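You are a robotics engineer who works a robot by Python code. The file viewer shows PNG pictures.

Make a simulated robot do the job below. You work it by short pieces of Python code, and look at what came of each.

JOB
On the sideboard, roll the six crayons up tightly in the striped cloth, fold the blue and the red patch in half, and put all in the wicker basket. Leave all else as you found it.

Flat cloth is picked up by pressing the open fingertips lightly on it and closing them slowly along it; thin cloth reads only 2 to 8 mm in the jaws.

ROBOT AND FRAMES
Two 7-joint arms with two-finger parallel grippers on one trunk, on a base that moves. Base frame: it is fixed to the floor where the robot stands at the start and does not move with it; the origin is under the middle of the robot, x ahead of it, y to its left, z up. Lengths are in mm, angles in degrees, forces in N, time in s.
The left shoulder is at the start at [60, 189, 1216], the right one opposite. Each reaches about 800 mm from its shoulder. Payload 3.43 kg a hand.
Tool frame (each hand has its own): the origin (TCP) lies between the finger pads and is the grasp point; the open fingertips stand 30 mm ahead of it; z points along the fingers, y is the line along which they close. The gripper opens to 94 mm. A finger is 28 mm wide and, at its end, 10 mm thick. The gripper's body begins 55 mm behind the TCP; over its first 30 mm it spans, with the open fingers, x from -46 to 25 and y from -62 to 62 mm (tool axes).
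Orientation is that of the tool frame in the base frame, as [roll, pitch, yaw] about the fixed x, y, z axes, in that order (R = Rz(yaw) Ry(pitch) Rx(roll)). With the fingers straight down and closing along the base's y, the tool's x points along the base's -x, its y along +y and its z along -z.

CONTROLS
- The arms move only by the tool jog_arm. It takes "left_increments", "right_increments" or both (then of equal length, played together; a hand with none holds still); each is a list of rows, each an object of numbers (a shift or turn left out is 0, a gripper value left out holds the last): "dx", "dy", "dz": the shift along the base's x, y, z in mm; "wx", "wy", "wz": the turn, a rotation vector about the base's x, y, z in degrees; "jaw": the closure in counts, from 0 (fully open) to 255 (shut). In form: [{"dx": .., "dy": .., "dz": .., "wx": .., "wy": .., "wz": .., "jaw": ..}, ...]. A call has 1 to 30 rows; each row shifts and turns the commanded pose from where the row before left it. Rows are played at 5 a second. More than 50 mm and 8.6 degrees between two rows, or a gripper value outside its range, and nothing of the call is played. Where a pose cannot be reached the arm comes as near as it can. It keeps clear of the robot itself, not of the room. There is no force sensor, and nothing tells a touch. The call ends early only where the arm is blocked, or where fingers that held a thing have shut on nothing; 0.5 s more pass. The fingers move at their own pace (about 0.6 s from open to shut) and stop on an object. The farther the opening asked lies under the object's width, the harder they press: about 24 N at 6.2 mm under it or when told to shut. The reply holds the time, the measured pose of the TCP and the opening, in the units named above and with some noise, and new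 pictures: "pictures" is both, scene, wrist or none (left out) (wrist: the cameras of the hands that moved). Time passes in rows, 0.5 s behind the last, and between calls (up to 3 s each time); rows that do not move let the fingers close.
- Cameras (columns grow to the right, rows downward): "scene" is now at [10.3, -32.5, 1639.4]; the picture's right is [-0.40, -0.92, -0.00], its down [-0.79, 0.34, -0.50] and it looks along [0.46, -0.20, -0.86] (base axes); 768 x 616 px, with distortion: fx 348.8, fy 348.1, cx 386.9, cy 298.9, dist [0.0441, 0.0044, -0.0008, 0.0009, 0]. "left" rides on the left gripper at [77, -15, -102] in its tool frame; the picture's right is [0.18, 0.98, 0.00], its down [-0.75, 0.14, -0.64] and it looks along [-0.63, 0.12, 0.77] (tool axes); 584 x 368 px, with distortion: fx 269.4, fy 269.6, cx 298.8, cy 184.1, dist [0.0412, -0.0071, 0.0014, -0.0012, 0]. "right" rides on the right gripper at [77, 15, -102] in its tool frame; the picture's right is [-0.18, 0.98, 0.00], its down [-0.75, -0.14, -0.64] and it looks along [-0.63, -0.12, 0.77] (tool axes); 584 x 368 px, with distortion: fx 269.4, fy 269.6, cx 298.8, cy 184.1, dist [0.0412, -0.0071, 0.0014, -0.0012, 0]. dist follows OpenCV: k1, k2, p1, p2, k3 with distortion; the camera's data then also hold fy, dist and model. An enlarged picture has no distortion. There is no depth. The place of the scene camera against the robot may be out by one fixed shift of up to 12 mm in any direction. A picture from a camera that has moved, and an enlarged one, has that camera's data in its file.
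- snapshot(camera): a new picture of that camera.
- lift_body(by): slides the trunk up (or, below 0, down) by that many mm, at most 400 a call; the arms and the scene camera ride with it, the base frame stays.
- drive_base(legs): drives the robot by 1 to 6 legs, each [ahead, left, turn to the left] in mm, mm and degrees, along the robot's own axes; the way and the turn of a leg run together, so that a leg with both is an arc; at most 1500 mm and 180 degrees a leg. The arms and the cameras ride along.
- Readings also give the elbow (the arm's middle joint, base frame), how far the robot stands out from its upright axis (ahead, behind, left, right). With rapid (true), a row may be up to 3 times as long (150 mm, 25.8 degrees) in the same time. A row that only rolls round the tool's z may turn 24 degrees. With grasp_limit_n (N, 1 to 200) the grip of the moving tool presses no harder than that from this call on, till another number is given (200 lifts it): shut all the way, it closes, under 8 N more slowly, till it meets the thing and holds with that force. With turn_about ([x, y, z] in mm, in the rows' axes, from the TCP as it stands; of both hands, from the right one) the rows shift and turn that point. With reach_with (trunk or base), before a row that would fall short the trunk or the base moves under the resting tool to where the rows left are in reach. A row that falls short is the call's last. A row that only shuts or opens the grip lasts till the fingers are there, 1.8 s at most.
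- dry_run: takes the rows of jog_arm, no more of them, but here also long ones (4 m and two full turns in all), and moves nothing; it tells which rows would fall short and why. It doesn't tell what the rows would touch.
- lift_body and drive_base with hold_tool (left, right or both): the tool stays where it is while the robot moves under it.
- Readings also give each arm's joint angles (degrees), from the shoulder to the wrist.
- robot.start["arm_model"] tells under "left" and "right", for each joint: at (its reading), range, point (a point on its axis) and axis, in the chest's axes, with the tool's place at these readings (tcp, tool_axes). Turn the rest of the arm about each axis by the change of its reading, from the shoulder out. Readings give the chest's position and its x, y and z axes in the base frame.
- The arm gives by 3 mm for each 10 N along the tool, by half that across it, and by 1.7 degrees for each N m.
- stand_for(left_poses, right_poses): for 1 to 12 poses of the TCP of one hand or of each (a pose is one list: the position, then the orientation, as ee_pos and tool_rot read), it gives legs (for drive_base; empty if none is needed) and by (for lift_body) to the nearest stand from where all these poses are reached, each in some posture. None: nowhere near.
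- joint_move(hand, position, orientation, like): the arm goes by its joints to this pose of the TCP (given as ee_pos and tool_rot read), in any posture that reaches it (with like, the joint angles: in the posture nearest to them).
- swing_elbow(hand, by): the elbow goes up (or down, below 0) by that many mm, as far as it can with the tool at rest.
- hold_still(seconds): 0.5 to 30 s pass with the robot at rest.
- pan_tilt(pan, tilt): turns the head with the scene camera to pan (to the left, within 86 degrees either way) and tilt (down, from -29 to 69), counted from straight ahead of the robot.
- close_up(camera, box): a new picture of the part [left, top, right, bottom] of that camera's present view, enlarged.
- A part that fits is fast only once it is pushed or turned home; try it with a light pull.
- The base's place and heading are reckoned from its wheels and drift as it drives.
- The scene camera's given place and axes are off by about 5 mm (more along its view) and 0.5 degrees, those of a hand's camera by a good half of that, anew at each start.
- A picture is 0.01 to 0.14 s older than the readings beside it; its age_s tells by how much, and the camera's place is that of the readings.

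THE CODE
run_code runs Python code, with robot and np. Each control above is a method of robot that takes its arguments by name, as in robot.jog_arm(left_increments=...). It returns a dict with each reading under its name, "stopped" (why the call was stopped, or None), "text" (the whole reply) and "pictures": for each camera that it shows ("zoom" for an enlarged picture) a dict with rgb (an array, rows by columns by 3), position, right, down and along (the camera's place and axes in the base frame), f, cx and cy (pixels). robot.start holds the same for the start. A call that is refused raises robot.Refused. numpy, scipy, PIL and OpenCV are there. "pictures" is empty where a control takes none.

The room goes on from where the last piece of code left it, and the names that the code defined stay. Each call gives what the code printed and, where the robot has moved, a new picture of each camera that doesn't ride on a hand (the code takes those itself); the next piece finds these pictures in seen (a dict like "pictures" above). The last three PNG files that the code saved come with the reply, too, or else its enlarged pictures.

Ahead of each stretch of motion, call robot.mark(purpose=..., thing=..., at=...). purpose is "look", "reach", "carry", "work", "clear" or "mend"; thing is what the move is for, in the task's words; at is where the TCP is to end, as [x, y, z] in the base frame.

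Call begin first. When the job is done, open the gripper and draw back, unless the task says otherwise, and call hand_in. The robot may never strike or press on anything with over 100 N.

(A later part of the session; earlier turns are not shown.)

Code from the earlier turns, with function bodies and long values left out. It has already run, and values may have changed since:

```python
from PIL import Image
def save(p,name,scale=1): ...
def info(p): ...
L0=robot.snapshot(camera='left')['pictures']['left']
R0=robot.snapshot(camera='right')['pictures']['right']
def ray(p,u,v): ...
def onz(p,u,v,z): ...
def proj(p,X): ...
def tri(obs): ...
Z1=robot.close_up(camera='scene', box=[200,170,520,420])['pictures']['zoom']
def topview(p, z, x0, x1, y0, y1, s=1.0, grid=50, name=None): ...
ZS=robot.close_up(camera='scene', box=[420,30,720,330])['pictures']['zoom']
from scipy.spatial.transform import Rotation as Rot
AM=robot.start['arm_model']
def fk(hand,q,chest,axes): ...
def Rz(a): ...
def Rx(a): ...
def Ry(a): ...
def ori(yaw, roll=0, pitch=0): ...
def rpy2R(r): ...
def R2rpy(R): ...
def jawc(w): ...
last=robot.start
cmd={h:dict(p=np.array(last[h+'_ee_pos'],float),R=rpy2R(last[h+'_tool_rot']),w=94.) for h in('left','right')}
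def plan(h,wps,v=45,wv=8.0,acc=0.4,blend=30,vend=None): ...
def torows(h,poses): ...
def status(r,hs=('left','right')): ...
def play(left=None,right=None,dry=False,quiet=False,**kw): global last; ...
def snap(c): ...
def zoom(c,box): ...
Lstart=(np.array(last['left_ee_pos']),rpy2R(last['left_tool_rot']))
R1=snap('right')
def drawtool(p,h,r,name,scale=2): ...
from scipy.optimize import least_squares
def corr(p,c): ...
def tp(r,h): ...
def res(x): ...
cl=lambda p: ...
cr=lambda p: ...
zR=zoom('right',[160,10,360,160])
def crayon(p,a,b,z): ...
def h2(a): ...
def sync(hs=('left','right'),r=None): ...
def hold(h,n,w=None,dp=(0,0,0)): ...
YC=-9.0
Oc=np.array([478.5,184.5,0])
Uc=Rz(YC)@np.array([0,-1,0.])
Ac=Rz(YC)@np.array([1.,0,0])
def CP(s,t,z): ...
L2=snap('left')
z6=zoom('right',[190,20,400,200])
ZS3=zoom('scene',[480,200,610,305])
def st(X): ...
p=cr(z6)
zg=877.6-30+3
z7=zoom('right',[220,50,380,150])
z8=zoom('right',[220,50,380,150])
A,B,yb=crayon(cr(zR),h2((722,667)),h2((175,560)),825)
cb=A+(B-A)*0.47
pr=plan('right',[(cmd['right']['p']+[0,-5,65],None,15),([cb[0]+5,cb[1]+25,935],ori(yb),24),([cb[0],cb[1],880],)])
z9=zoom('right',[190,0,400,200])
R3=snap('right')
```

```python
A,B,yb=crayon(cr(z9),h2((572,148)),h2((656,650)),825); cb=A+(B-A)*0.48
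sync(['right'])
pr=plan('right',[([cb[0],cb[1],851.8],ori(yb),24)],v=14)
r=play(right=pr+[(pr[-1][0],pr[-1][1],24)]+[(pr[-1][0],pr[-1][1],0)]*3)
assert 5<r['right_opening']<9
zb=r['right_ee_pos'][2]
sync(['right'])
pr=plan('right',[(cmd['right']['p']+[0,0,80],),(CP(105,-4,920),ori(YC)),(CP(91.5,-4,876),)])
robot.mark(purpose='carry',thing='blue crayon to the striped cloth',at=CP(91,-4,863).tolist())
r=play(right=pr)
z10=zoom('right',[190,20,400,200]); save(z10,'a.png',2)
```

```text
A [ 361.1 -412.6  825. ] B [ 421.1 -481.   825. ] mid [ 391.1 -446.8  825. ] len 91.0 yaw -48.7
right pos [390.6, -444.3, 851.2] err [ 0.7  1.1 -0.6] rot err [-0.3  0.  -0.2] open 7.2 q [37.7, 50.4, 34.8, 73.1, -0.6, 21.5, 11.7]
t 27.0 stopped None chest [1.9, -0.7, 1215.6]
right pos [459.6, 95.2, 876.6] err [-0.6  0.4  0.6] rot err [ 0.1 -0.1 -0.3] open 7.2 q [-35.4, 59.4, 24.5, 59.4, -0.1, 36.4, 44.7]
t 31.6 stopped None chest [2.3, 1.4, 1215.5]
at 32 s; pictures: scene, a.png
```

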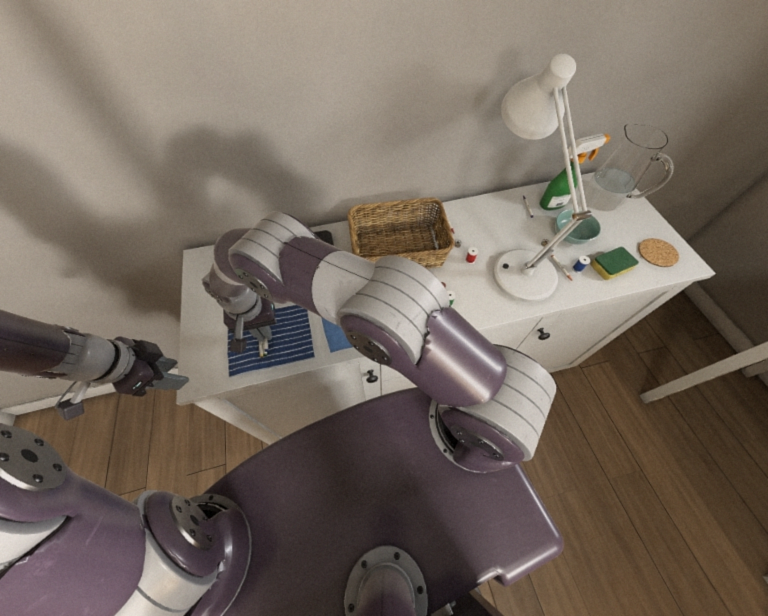

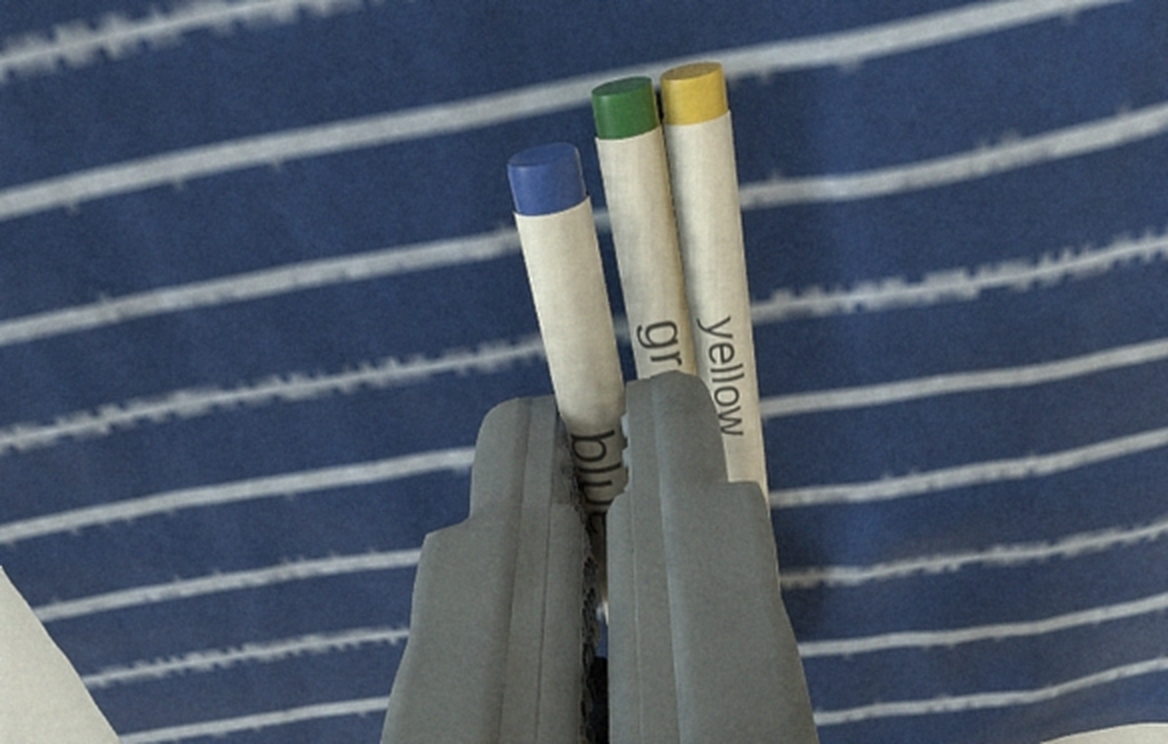

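```python
p=cr(z10); T=st(last['right_ee_pos']); print('tcp',T)
b=[st(onz(p,*h2(q),876.6-30+3.8)) for q in [(515,212),(589,198),(554,395),(620,375)]]
g=[st(onz(p,*h2(q),828.5)) for q in [(596,138),(661,125),(637,372),(695,365),(664,124),(730,111)]]
print(b);print(g)
sb=np.mean([x[0] for x in b]); sg=np.mean([x[0] for x in g[:4]]); print(sb,sg)
sync(['right'])
r=play(right=plan('right',[(CP(T[0]+(sg+8.7-sb),T[1]-1,863.0),ori(YC))],v=8))
r=play(right=hold('right',2,15))
z8=zoom('right',[220,40,380,140]); save(z8,'b.png',2)
```

```text
tcp [ 91.2  -4.7 876.6]
[array([ 95.2, -42.6, 850.4]), array([ 86.8, -42.5, 850.4]), array([ 95.6, -20.2, 850.4]), array([ 87.1, -21.3, 850.4])]
[array([ 86. , -42.9, 828.5]), array([ 77.8, -42.9, 828.5]), array([ 86.1, -11.2, 828.5]), array([ 77.8, -10.7, 828.5]), array([ 77.4, -42.9, 828.5]), array([ 69.2, -42.9, 828.5])]
91.18591179246918 81.9569422899183
right pos [459.0, 95.5, 862.7] err [ 0.3 -0.4 -0.3] rot err [-0.  -0.1  0.2] open 7.2 q [-35.5, 61.6, 24.4, 58.0, -0.1, 35.8, 44.4]
t 32.6 stopped None chest [2.4, 1.5, 1215.5]
right pos [459.2, 95.2, 862.7] err [ 0.5 -0.7 -0.3] rot err [-0.1  0.   0.2] open 15.1 q [-35.5, 61.7, 24.4, 58.0, -0.1, 35.9, 44.3]
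t 33.4 stopped None chest [2.4, 1.5, 1215.5]
at 33 s; pictures: scene, b.png
```

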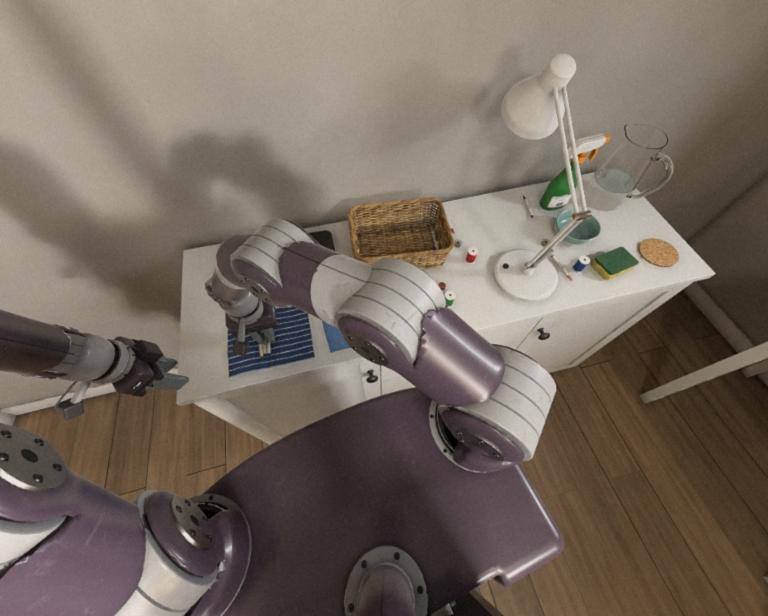

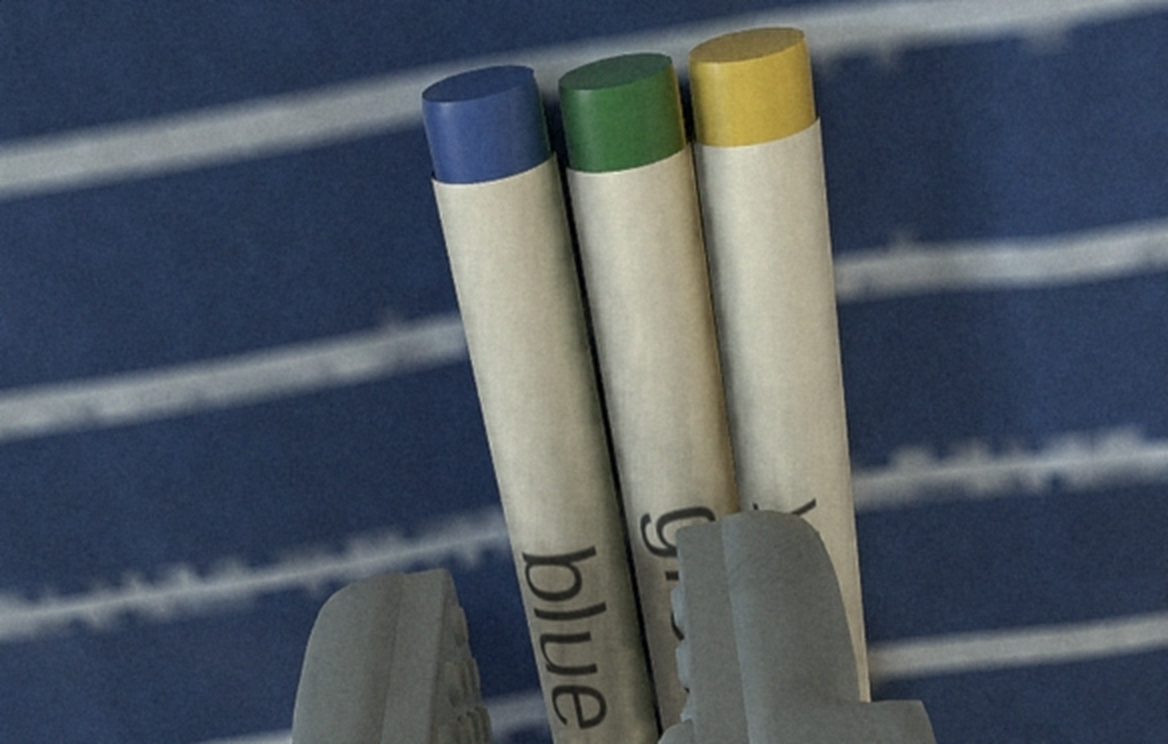

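```python
A,B,yr=crayon(cr(R1),h2((1,452)),h2((122,389)),825)
ZB=zoom('scene',[335,185,485,300]); save(ZB,'a.png',1.5); print(ZB['rgb'].shape)
ZLmp=zoom('scene',[480,35,640,235]); save(ZLmp,'b.png',1.5)
im=np.hstack([topview(ZB,821,450,800,-560,-130,1.6,grid=50),topview(cr(R1),821,450,800,-560,-330,1.6,grid=50),topview(cr(R3),821,450,800,-560,-330,1.6,grid=50)])
Image.fromarray(im).save('c.png')
```

```text
A [ 676.4 -509.4  825. ] B [ 578.8 -496.2  825. ] mid [ 627.6 -502.8  825. ] len 98.4 yaw 172.3
(614, 768, 3)
at 33 s; pictures: a.png, b.png, c.png
```

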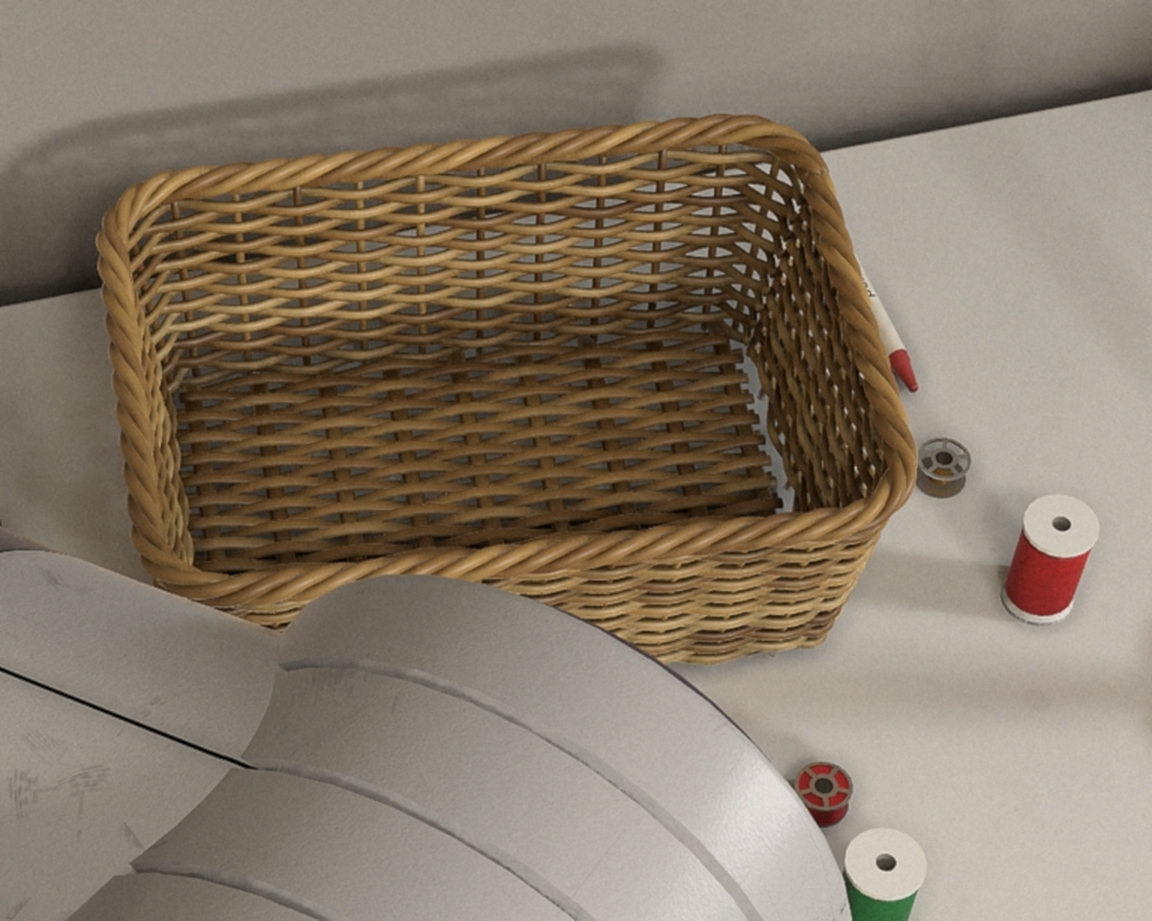

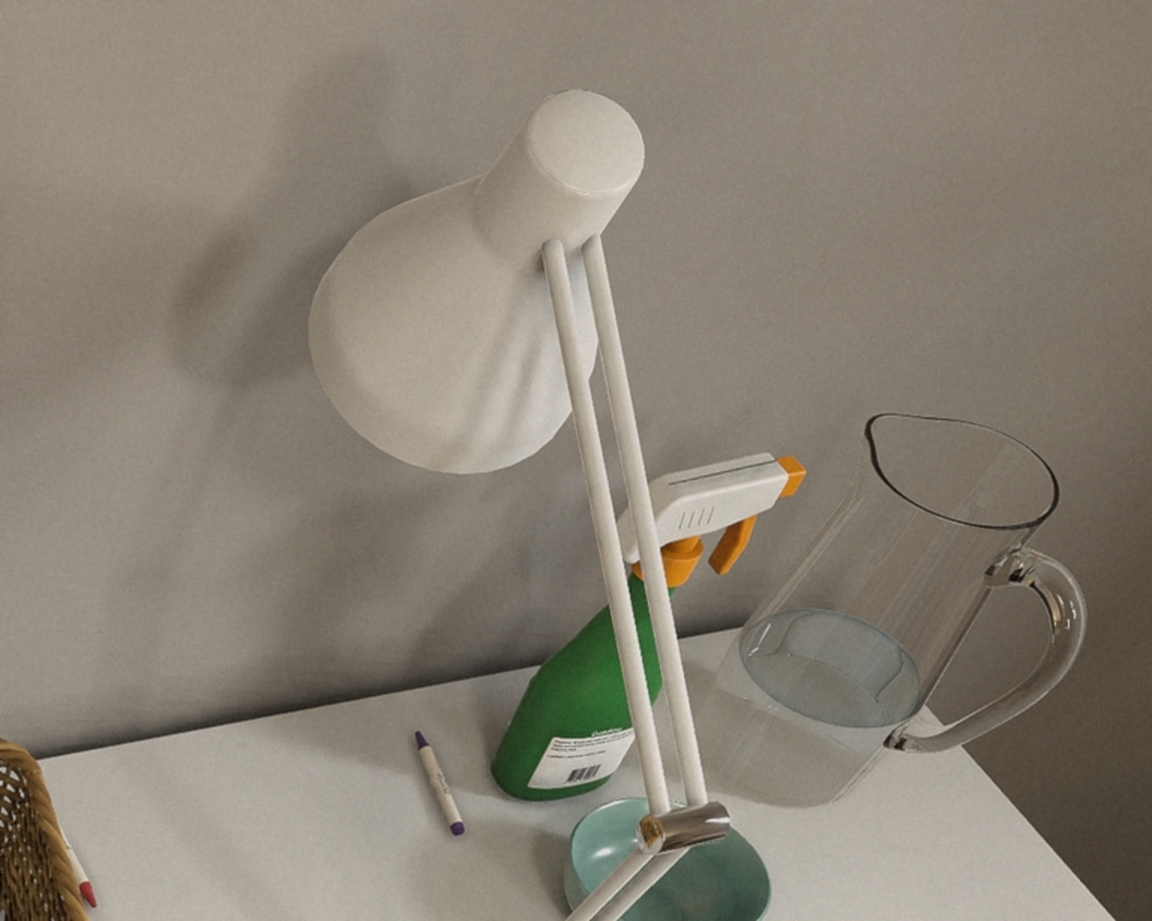

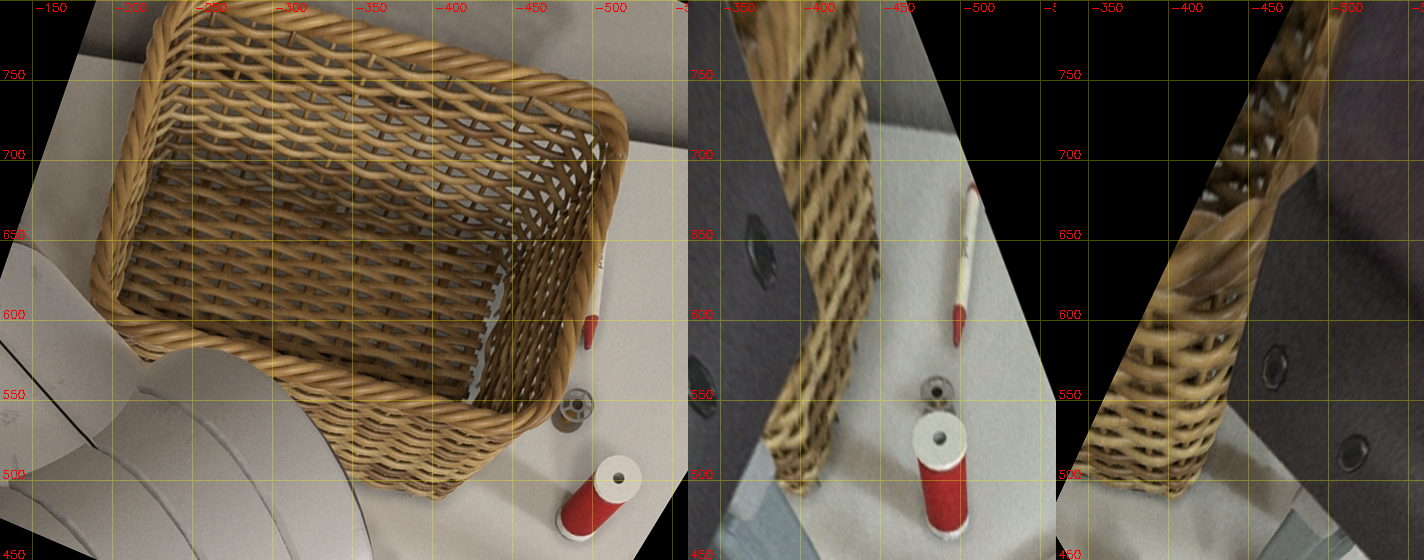

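```python
P,R=Lstart; p=cl(L0)
def intool(p,P,R,uv,axis,val):
    o,d=ray(p,*uv); o=R.T@(o-P); d=R.T@d; return o+d*(val-o[axis])/d[axis]
for uv in [(233,427),(903,508),(133,563),(972,641),(85,522),(170,398),(150,595),(940,660)]:
    print(uv,'z=-55:',intool(p,P,R,h2(uv),2,-55),'x=25:',intool(p,P,R,h2(uv),0,25),'x=14',intool(p,P,R,h2(uv),0,14))
zz=zoom('left',[0,0,584,368])
Image.fromarray(Z1['rgb'][120:340,170:400]).resize((1150,1100),Image.LANCZOS).save('a.png')
ims=[]
for z in (905,920,935):
    ims.append(np.hstack([topview(Z1,z,430,720,-500,-140,1.3,grid=50),topview(cl(L0),z,430,720,-500,-140,1.3,grid=50),topview(cr(R3),z,430,720,-500,-140,1.3,grid=50)]))
Image.fromarray(np.vstack(ims)).save('b.png')
```

```text
(233, 427) z=-55: [ 23.3 -46.6 -55. ] x=25: [ 25.  -45.5 -56.5] x=14 [ 14.  -52.3 -47.2]
(903, 508) z=-55: [ 24.1  46.4 -55. ] x=25: [ 25.   45.5 -55.8] x=14 [ 14.   56.3 -46.4]
(133, 563) z=-55: [-12.9 -68.9 -55. ] x=25: [ 25.  -45.4 -74.6] x=14 [ 14.  -52.2 -68.9]
(972, 641) z=-55: [-11.8  81.6 -55. ] x=25: [ 25.   45.3 -74.3] x=14 [ 14.   56.2 -68.5]
(85, 522) z=-55: [ -1.9 -71.9 -55. ] x=25: [ 25.  -52.  -70.8] x=14 [ 14.  -60.2 -64.3]
(170, 398) z=-55: [ 27.2 -52.7 -55. ] x=25: [ 25.  -54.4 -53. ] x=14 [ 14.  -63.  -43.1]
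(150, 595) z=-55: [-23.3 -69.4 -55. ] x=25: [ 25.  -42.2 -77.5] x=14 [ 14.  -48.4 -72.4]
(940, 660) z=-55: [-20.9  80.5 -55. ] x=25: [ 25.   39.9 -76.9] x=14 [ 14.   49.6 -71.6]
at 33 s; pictures: a.png, b.png
```

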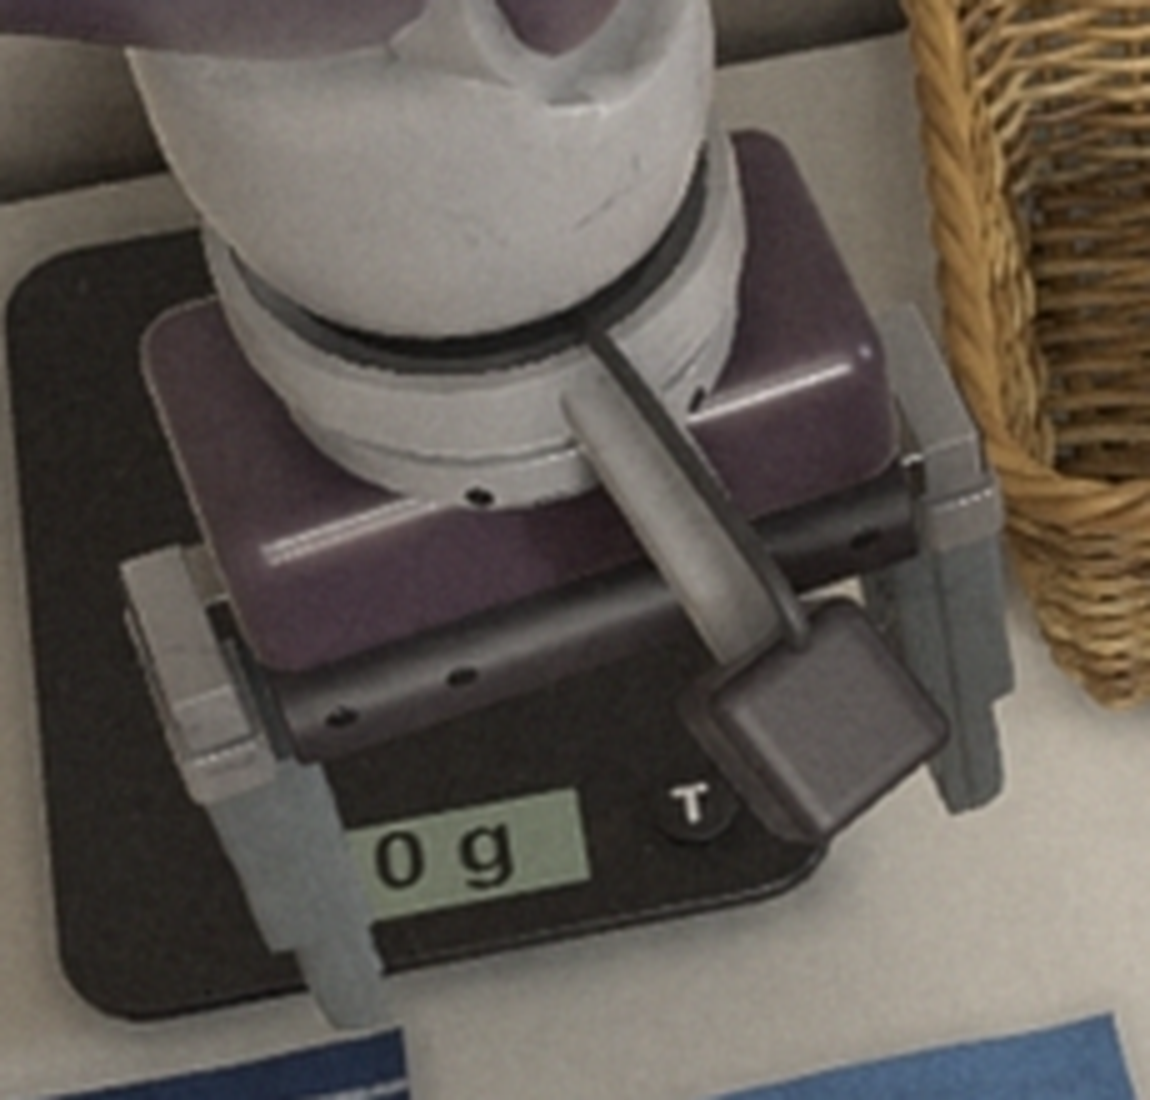

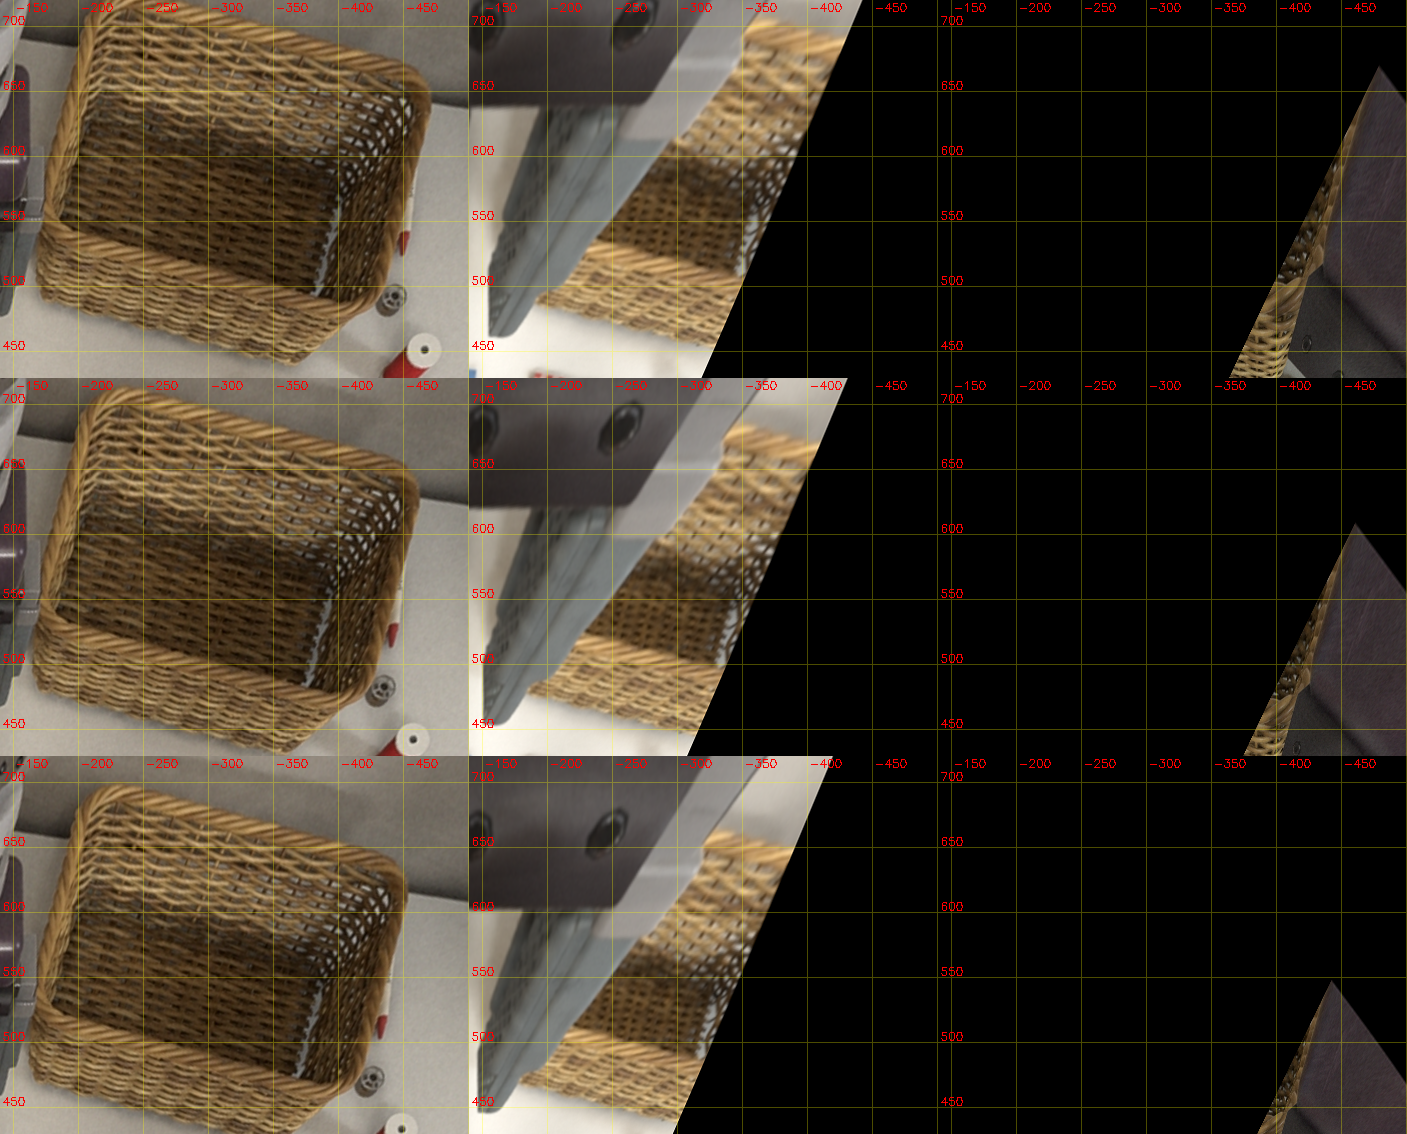

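```python
k=1/1.5
for nm,a,b,z in [('elbow rods top',(659,813),(697,804),1105),('neck',(552,244),(593,239),1230),('hinge top edge',(655,815),(718,802),1110),('hinge bot edge',(665,851),(725,838),1100)]:
    A=onz(ZLmp,a[0]*k,a[1]*k,z);B=onz(ZLmp,b[0]*k,b[1]*k,z); d=A-B; print(nm,np.degrees(np.arctan2(d[1],d[0]))-90,np.linalg.norm(d))
# rod widths give depth ratio
for yaw in (-20,-15,-10,-5):
    n=np.array([-np.sin(np.radians(yaw)),np.cos(np.radians(yaw)),0]); hc=np.array([366,-600,869.])
    out=[]
    for nm,(u,v) in dict(e1=(659,813),e2=(697,804),n1=(552,244),n2=(593,239),elbow=(685,826),cap=(586,142),shade=(455,335)).items():
        o,d=ray(ZLmp,u*k,v*k); off={'1':9,'2':-9}.get(nm[-1],0); t=((hc+off*n-o)@n)/(d@n); out.append(o+t*d)
    print(yaw,'dz elbow',out[0]-out[1],'neck',out[2]-out[3],'elbow',out[4],'neck',(out[2]+out[3])/2,'cap',out[5],'shade',out[6],'L1',np.linalg.norm(out[4]-hc),'L2',np.linalg.norm((out[2]+out[3])/2-out[4]), 'Rshade',145*k/ZLmp['f']*((out[6]-ZLmp['position'])@ZLmp['along']))
```

```text
elbow rods top -6.8120044145648535 18.888560860501734
neck -11.560466169639568 19.309962901400276
hinge top edge -8.692057272559907 30.44109236497955
hinge bot edge -8.261581837649388 29.257386452987788
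-20 dz elbow [ 2.3 18.3 -0.1] neck [ 7.4 16.4 -2.5] elbow [ 318.1 -582.6 1113.7] neck [ 584.4 -679.5 1202.1] cap [ 606.6 -687.6 1233.9] shade [ 659.9 -707.  1107.4] L1 249.98232501663668 L2 296.8398660816144 Rshade 78.49119738811576
-15 dz elbow [ 2.6 17.9 -0.6] neck [ 6.  17.  -1.6] elbow [ 321.1 -588.  1108.6] neck [ 560.3 -652.1 1220.5] cap [ 579.1 -657.1 1252.6] shade [ 623.8 -669.1 1137. ] L1 244.0967102553297 L2 271.7543053014872 Rshade 74.11179644873071
-10 dz elbow [ 2.7 17.8 -0.9] neck [ 5.  17.4 -0.9] elbow [ 323.6 -592.5 1104.3] neck [ 541.8 -631.  1234.6] cap [ 558.2 -633.9 1266.8] shade [ 596.7 -640.7 1159.2] L1 239.22024236859045 L2 257.0439569508133 Rshade 70.83187625822147
-5 dz elbow [ 2.8 17.8 -0.9] neck [ 4.1 17.7 -0.3] elbow [ 325.8 -596.5 1100.6] neck [ 526.9 -614.1 1245.9] cap [ 541.5 -615.4 1278.2] shade [ 575.4 -618.3 1176.7] L1 235.06200932636116 L2 248.8204162241 Rshade 68.24869866175447
at 33 s; pictures: none, as the robot has not moved
```

```python
def ik(h,p,R,q0,chest,axes):
    rg=np.array(AM[h]['range'])
    def f(q):
        _,t,Rt=fk(h,q,chest,axes)
        return np.r_[t-p,200*Rot.from_matrix(Rt@R.T).as_rotvec(),0.05*(q-q0)]
    s=least_squares(f,np.clip(q0,rg[:,0]+.01,rg[:,1]-.01),bounds=(rg[:,0],rg[:,1])); return s.x,np.linalg.norm(s.fun[:6])
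def seg(a,b,r,n=8): return [(np.array(a,float)*(1-t)+np.array(b,float)*t,r) for t in np.linspace(0,1,n)]
OB={'lamp_low':seg([366,-600,869],[324,-594,1103],16,16),'lamp_up':seg([324,-594,1103],[537,-626,1238],16,16),'lamp_cap':seg([553,-628,1265],[568,-630,1225],28,3)+[(np.array([580,-632,1195.]),48)]}
ax=np.array([590-553,-634+628,1165-1270.]);ax/=np.linalg.norm(ax);e1=np.cross(ax,[0,1,0]);e1/=np.linalg.norm(e1);e2=np.cross(ax,e1)
OB['shade']=[(np.array([590,-634,1165.])+ax*d+62*(np.cos(a)*e1+np.sin(a)*e2),10) for a in np.linspace(0,6.28,24) for d in(-10,5)]
def armspheres(h,q,chest,axes,w=20):
    pts,t,R=fk(h,q,chest,axes)
    S=seg(pts[1],pts[2],62,4)+seg(pts[2],pts[3],60,4)+seg(pts[3],pts[4],55,3)+seg(pts[4],pts[5],44,5)+seg(pts[5],t-R[:,2]*110,43,4)
    hw=max(46,w/2+15)
    for x in(-36,15):
        for y in(-hw+10,0,hw-10):
            for z in(-65,-95): S.append((t+R@np.array([x,y,z]),12))
    S.append((t+R@np.array([82,15 if h=='right' else -15,-108]),24))
    for y in(-1,1):
        for z in(20,-10,-40): S.append((t+R@np.array([0,y*(w/2+7),z]),13))
    return S
def clearance(h,poses,chest=None,axes=None,q0=None,step=1):
    q=np.array(last[h+'_joint angles'] if q0 is None else q0); chest=last['chest position'] if chest is None else chest; axes=last['chest axes'] if axes is None else axes
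    best={}
    for i,(p,R,w) in enumerate(poses):
        if i%step and i!=len(poses)-1: continue
        q,e=ik(h,p,R,q,chest,axes)
        S=armspheres(h,q,chest,axes,w); A=np.array([s[0] for s in S]); ra=np.array([s[1] for s in S])
        for n,O in OB.items():
            B=np.array([o[0] for o in O]); rb=np.array([o[1] for o in O])
            D=np.linalg.norm(A[:,None]-B[None],axis=2)-ra[:,None]-rb[None]; d=D.min()
            if n not in best or d<best[n][0]: best[n]=(round(float(d)),i,int(np.unravel_index(D.argmin(),D.shape)[0]))
        if e>3: print('ik miss',i,round(e))
    print(best,'q end',q); return q
sync(['right'])
pr=plan('right',[(cmd['right']['p']+[0,-5,60],None,15),([400,-250,925],ori(-8),20),([425,-470,925],),([612,-494,915],)],blend=45)
q=clearance('right',pr+[(np.array([622,-505,880.]),ori(-8,7),20),(np.array([622,-505,852.]),ori(-8,7),20)])
play(right=pr,dry=True);
```

```text
ik miss 17 11
ik miss 18 28
ik miss 19 37
ik miss 20 55
ik miss 21 59
{'lamp_low': (96, 14, 26), 'lamp_up': (87, 15, 15), 'lamp_cap': (80, 17, 15), 'shade': (50, 17, 15)} q end [ 31.5 102.5 -12.4  25.5   7.5  55.  -26.6]
20 rows; right hand would fall short: row 18, 19, 20 (row 18: joint 6 at its end (1 is at the shoulder); short by 22.0 mm and 0.0 degrees; no clear posture reaches the last pose from here; it does with the base 71.0 mm ahead and -71.0 to the left; it does with the tool turned by [-4.0, -30.0, 0.0] degrees about the base axes; with reach_with the robot looks for a place from which the rows are in reach)
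at 33 s; pictures: scene
```

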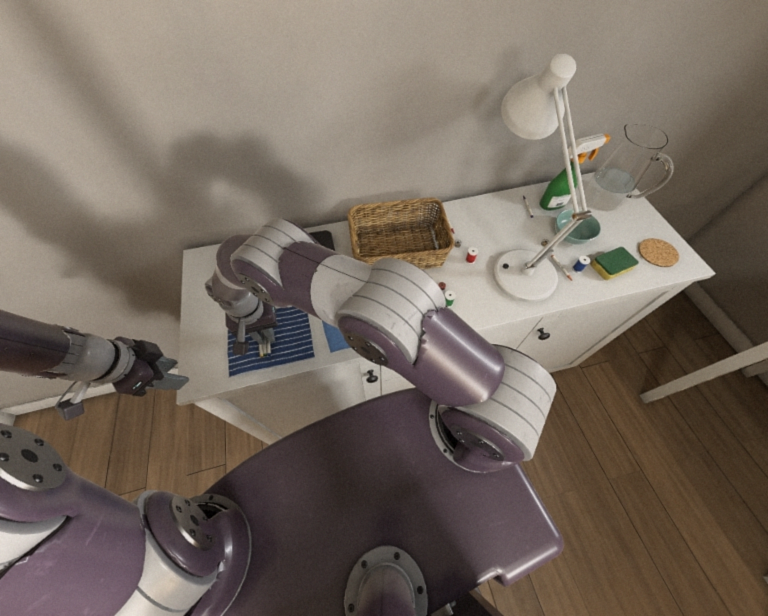

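```python
A,B,yo=crayon(ZS3,(515/1.2,390/1.2),(651/1.2,565/1.2),825)
print('check scene vs hand: blue'); crayon(ZS,(270/1.5,829/1.5),(302/1.5,748/1.5),825)
print('orange tip by right cam',onz(cr(R3),*h2((196,551)),825))
crayon(ZLmp,(458/1.5,830/1.5),(419/1.5,733/1.5),825)
topview(ZS3,823,250,620,-900,-480,2.6,grid=20,name='a.png')
def tipPose(tip,R,off=(0,0,30)): return np.array(tip,float)-R@np.array(off,float)
co=(A+B)/2; yo2=yo+180 if yo<-90 else (yo-180 if yo>90 else yo); print(yo2)
for pit in(-15,-20,-25):
    Ro=ori(yo2,0,pit); g=tipPose([co[0],co[1],824],Ro,(8.5,0,30))
    pr=plan('right',[(cmd['right']['p']+[0,-5,60],None,15),([380,-250,930],ori(-5,0,pit/2),20),([255,-500,925],Ro),([250,-690,920],),(g+[0,0,35],),(g,)],blend=45)
    print(pit,g); clearance('right',pr)
play(right=pr,dry=True);
```

```text
A [ 393.9 -712.2  825. ] B [ 301.4 -708.7  825. ] mid [ 347.7 -710.4  825. ] len 92.6 yaw 177.9
check scene vs hand: blue
A [ 358.6 -411.6  825. ] B [ 420.4 -479.7  825. ] mid [ 389.5 -445.7  825. ] len 92.0 yaw -47.8
orange tip by right cam [ 303.8 -707.2  825. ]
A [ 542.7 -747.4  825. ] B [ 628.2 -775.2  825. ] mid [ 585.4 -761.3  825. ] len 89.9 yaw -18.0
-2.147791948134568
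-15 [ 348.1 -710.4  855.2]
ik miss 24 3
{'lamp_low': (13, 24, 13), 'lamp_up': (13, 24, 13), 'lamp_cap': (228, 23, 15), 'shade': (203, 23, 15)} q end [ 65.9 101.4 -12.   29.4  16.5  55.  -72.4]
-20 [ 345.4 -710.3  855.1]
{'lamp_low': (29, 24, 13), 'lamp_up': (29, 24, 13), 'lamp_cap': (246, 23, 14), 'shade': (223, 23, 15)} q end [  67.7  100.9  -13.7   34.7 -156.6  -52.1  101. ]
-25 [ 342.7 -710.2  854.8]
{'lamp_low': (44, 24, 13), 'lamp_up': (44, 24, 13), 'lamp_cap': (264, 23, 14), 'shade': (238, 23, 25)} q end [  69.5   95.7   -7.3   37.8 -148.4  -48.4   92.5]
25 rows; every row is in reach
at 33 s; pictures: scene, a.png
```

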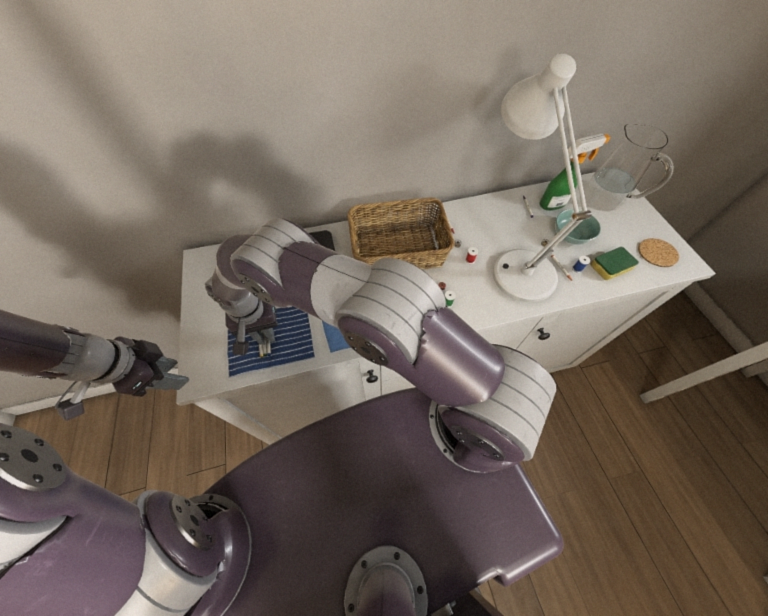

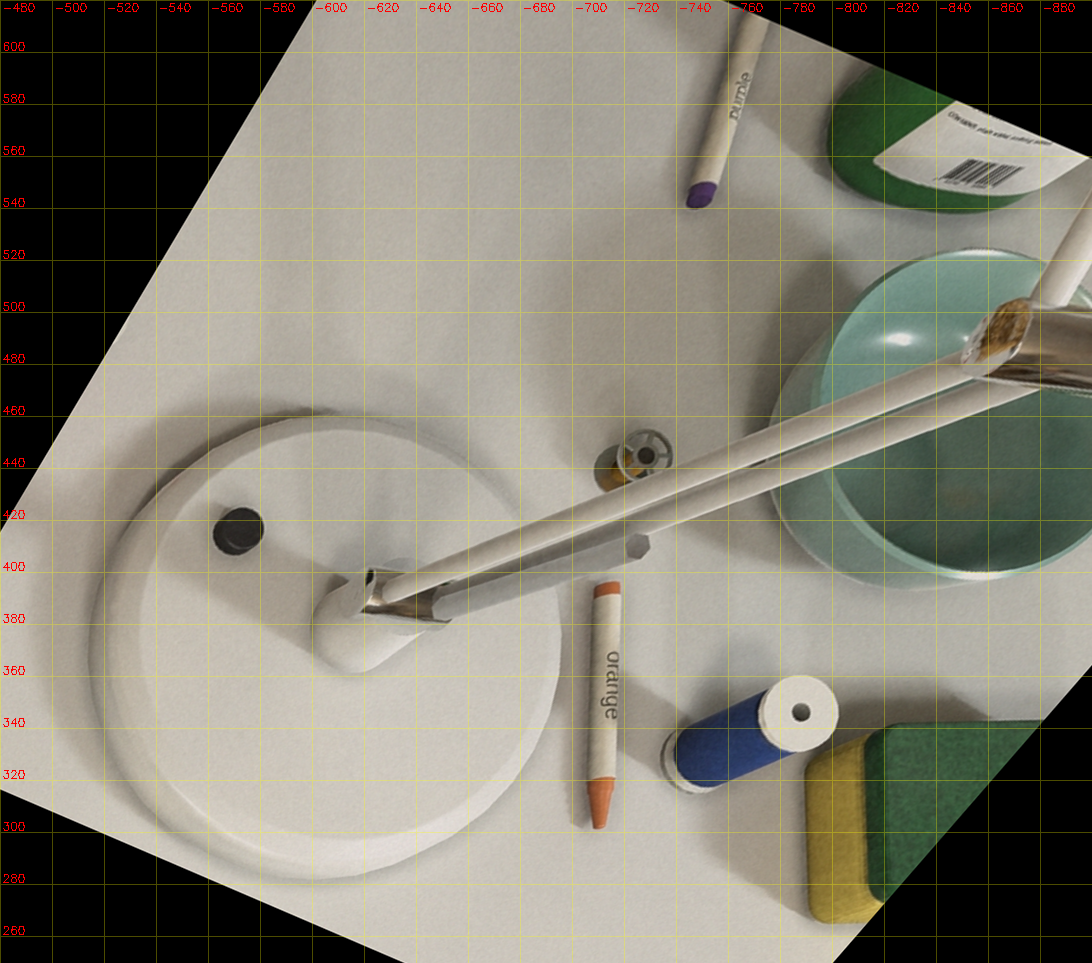

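```python
Lp=snap('left'); save(zoom('left',[60,0,260,130]),'a.png',2)
for z in (100,200,300):
    print(z,[onz(cr(R1),*h2(q),z) for q in [(768,130),(790,200),(830,272),(870,292),(1000,235),(1100,190),(810,60),(920,0)]])
    print('  L',[onz(cl(Lp),*h2(q),z) for q in [(190,2),(290,52),(330,62),(370,40),(383,5)]])
E=[onz(cl(L2),*h2((1140,310)),821),onz(cr(R0),*h2((100,246)),821),onz(cr(R0),*h2((700,233)),821),onz(cr(R1),*h2((700,0)),821),onz(cr(R1),*h2((828,410)),821),onz(cl(L0),*h2((790,2)),821),onz(cl(L0),*h2((1166,172)),821)]
print(E)
Nn=Rz(-8.7)@np.array([1.,0,0]);Ll=Rz(-8.7)@np.array([0,1.,0])
def nl(X): X=np.array(X,float); return np.array([X[:2]@Nn[:2],X[:2]@Ll[:2]])
print([nl(e) for e in E])
print('knob',tri([(cr(R0),*h2((806,133))),(Z1,620,459)]),tri([(cr(R0),*h2((1140,122))),(Z1,409,512)]))
S=snap('scene')
print('leg',onz(S,645,398,0),'wall',onz(S,700,320,0),onz(S,760,375,0),'right end',nl(onz(S,714,272,821)),nl(onz(S,645,197,821)),'back edge',nl(onz(S,480,195,821)))
print(last['robot x, y, heading'],last['stands out'])
```

```text
100 [array([ 210.8, -130.3,  100. ]), array([226.8,   1.9, 100. ]), array([219.8, 183.7, 100. ]), array([171.5, 273.4, 100. ]), array([-56.8, 287. , 100. ]), array([-207.9,  293.4,  100. ]), array([ 119.7, -186.5,  100. ]), array([ -31.3, -167.4,  100. ])]
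  L [array([ -39.1, -295.8,  100. ]), array([  99.3, -291.6,  100. ]), array([ 158. , -272.2,  100. ]), array([ 208.3, -199.9,  100. ]), array([ 215.5, -137. ,  100. ])]
200 [array([ 218.3, -171.2,  200. ]), array([232.6, -53.3, 200. ]), array([226.4, 108.9, 200. ]), array([183.2, 189. , 200. ]), array([-20.4, 201.1, 200. ]), array([-155.3,  206.9,  200. ]), array([ 137. , -221.4,  200. ]), array([   2.3, -204.4,  200. ])]
  L [array([   3.3, -224.2,  200. ]), array([ 126.8, -220.4,  200. ]), array([ 179.1, -203.1,  200. ]), array([ 224. , -138.6,  200. ]), array([230.5, -82.5, 200. ])]
300 [array([ 225.8, -212.2,  300. ]), array([ 238.4, -108.4,  300. ]), array([232.9,  34.2, 300. ]), array([195. , 104.6, 300. ]), array([ 15.9, 115.3, 300. ]), array([-102.7,  120.3,  300. ]), array([ 154.3, -256.3,  300. ]), array([  35.9, -241.3,  300. ])]
  L [array([  45.6, -152.6,  300. ]), array([ 154.2, -149.3,  300. ]), array([ 200.3, -134.1,  300. ]), array([239.7, -77.3, 300. ]), array([245.4, -28. , 300. ])]
[array([480.3, 303.8, 821. ]), array([ 206.3, -855.9,  821. ]), array([ 261.7, -481.8,  821. ]), array([ 266.9, -474.2,  821. ]), array([ 297.3, -274.4,  821. ]), array([343.6,  22.1, 821. ]), array([382.7, 285.4, 821. ])]
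[array([428.9, 372.9]), array([ 333.4, -814.9]), array([ 331.5, -436.7]), array([ 335.5, -428.3]), array([ 335.4, -226.3]), array([336.3,  73.8]), array([335.1, 340. ])]
knob (array([ 268.9, -371.7,  658.7]), [1.2488136613622676, 1.2488136613622836]) (array([ 309.8, -109.9,  660.5]), [1.8040244760786088, 1.8040244760786694])
leg [  -55.9 -1281.9     0. ] wall [  147.7 -1820.4     0. ] [ -163.7 -1827.4     0. ] right end [  335.8 -1033.3] [  635.1 -1032.6] back edge [ 782.3 -540.1]
[-0.7, 1.4, -0.0] [520.0, 230.0, 390.0, 280.0]
at 33 s; pictures: a.png
```

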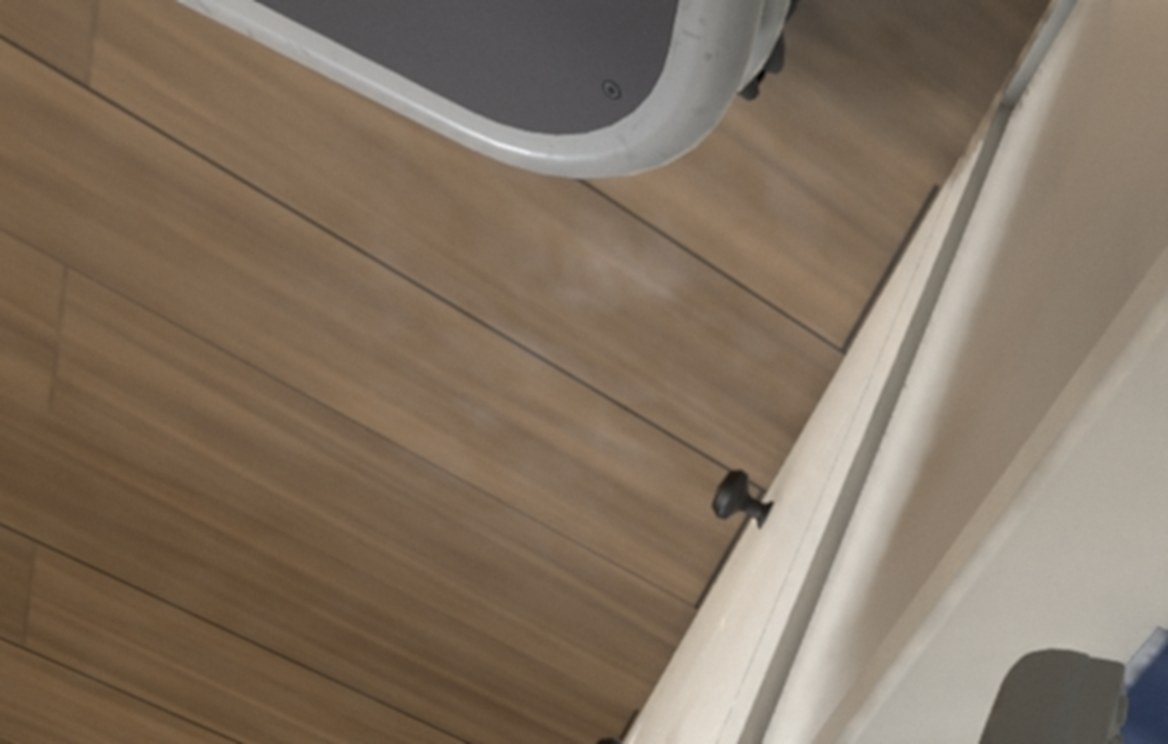

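```python
def NL(n,l,z=0): return Nn*n+Ll*l+np.array([0,0,z])
OB['bottle']=seg([565,-845,840],[565,-845,960],48,5)+seg([565,-845,960],[565,-845,1080],25,5)
sync(['right'])
pr=plan('right',[(cmd['right']['p']+[0,-5,60],None,15),([350,-200,950],ori(-4,0,-6),20),([255,-420,960],ori(0,0,-12))],blend=45)
q=clearance('right',pr)
play(right=pr,dry=True);
# clearance while driving
for f in np.linspace(0,1,6):
    ax=Rz(-8.7*min(1,f*2)).T; ch=NL(50*f,-500*f,1216)
    S=armspheres('right',q,ch,ax); 
    print(f,{n:round(min(np.linalg.norm(a-b)-ra-rb for a,ra in S for b,rb in O)) for n,O in OB.items()})
topview(ZLmp,823,480,760,-1000,-680,2.6,grid=20,name='a.png');
```

```text
{'lamp_low': (123, 15, 21), 'lamp_up': (126, 15, 21), 'lamp_cap': (321, 15, 21), 'shade': (296, 15, 21), 'bottle': (429, 15, 20)} q end [ 57.2  35.6  11.3 130.5 -69.4 -10.9  12.5]
16 rows; every row is in reach
0.0 {'lamp_low': 123, 'lamp_up': 126, 'lamp_cap': 322, 'shade': 297, 'bottle': 430}
0.2 {'lamp_low': 69, 'lamp_up': 73, 'lamp_cap': 315, 'shade': 291, 'bottle': 369}
0.4 {'lamp_low': 93, 'lamp_up': 96, 'lamp_cap': 334, 'shade': 311, 'bottle': 338}
0.6000000000000001 {'lamp_low': 160, 'lamp_up': 161, 'lamp_cap': 361, 'shade': 337, 'bottle': 328}
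0.8 {'lamp_low': 241, 'lamp_up': 243, 'lamp_cap': 398, 'shade': 374, 'bottle': 320}
1.0 {'lamp_low': 277, 'lamp_up': 277, 'lamp_cap': 450, 'shade': 428, 'bottle': 333}
at 33 s; pictures: scene, a.png
```

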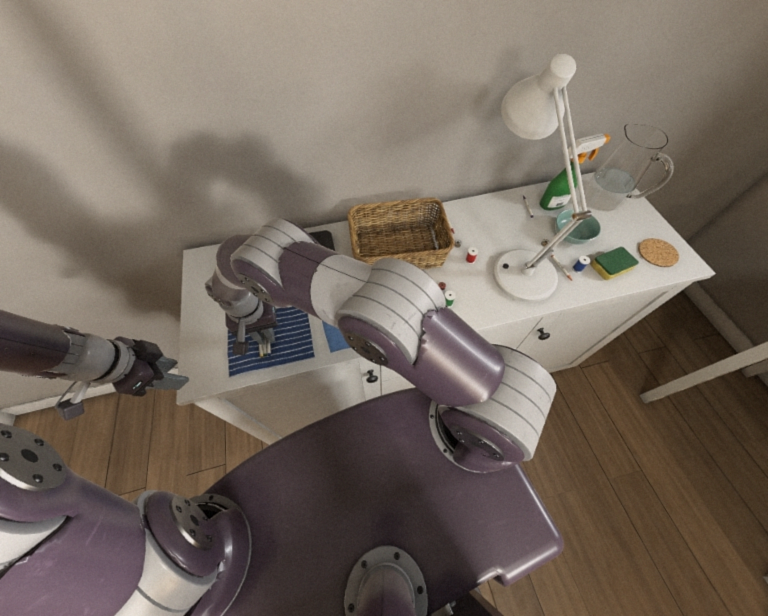

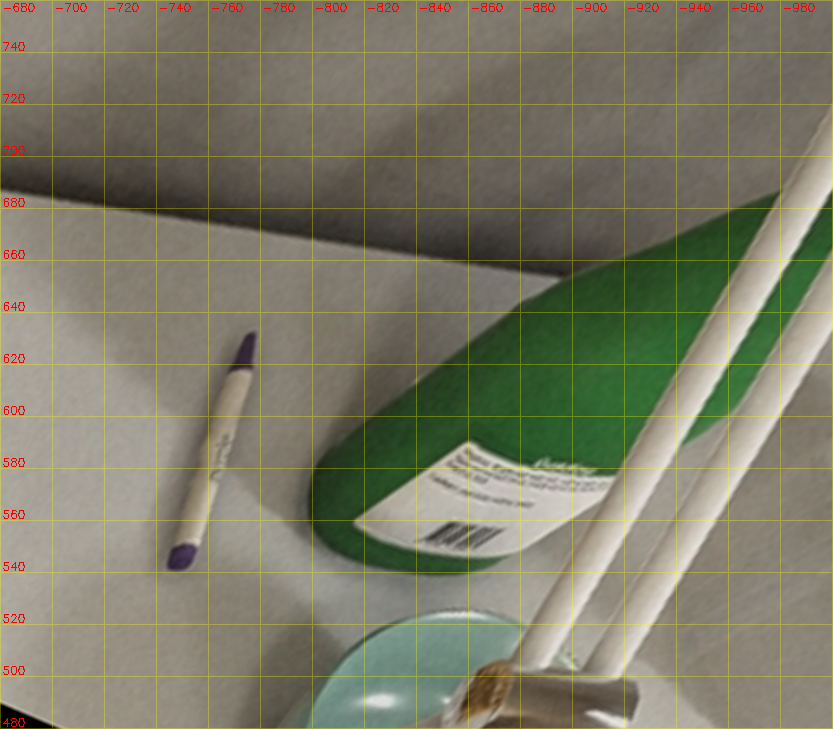

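```python
sync()
pr=plan('right',[(cmd['right']['p']+[0,-5,60],None,15),([350,-200,950],ori(-4,0,-6),20),([245,-420,960],ori(0,0,-12))],blend=45)
pl=hold('left',3)+plan('left',[([400,170,975],ori(0,0,-12),20)])
play(pl,pr,dry=True)
robot.mark(purpose='reach',thing='red and purple crayons',at=[585,-761,855])
r=play(pl,pr)
r=robot.drive_base(legs=[[7,-500,-8.7]]); last=r; print(r['text'])
sync()
```

```text
16 rows; every row is in reach
left pos [400.2, 169.6, 974.6] err [ 0.2 -0.4 -0.4] rot err [-0.  -0.1 -0.1] open 19.2 q [-3.5, 22.0, 30.1, 115.9, 74.7, -0.7, -71.3]
right pos [244.6, -420.6, 960.7] err [-0.4 -0.6  0.7] rot err [0.1 0.1 0. ] open 18.2 q [58.6, 34.9, 11.0, 132.5, -65.6, -11.2, 7.2]
t 37.9 stopped None chest [1.5, -1.0, 1215.5]
t: 41.0
left_ee_pos: [392.2, -372.6, 974.4]
left_tool_rot: [-179.8, 12.2, 171.2]
left_opening: 19.2
left_joint angles: [-3.3, 21.9, 30.3, 115.8, 74.6, -0.6, -71.4]
left_elbow: [259.9, -347.1, 1433.1]
right_ee_pos: [148.5, -932.2, 961.9]
right_tool_rot: [-180.0, 11.9, 171.2]
right_opening: 18.2
right_joint angles: [58.5, 34.7, 11.1, 132.6, -65.5, -11.2, 7.1]
right_elbow: [89.0, -888.0, 1432.1]
trunk travel left (down, up): [-788.0, 202.0]
robot x, y, heading: [-30.8, -479.7, -8.7]
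stands out: [430.0, 230.0, 260.0, 480.0]
chest position: [-27.7, -480.8, 1215.5]
chest axes: [[0.9883, -0.1524, -0.0012], [0.1524, 0.9883, -0.001], [0.0013, 0.0008, 1.0]]
head pan, tilt: [-23.3, 59.6]
at 41 s; pictures: scene
```

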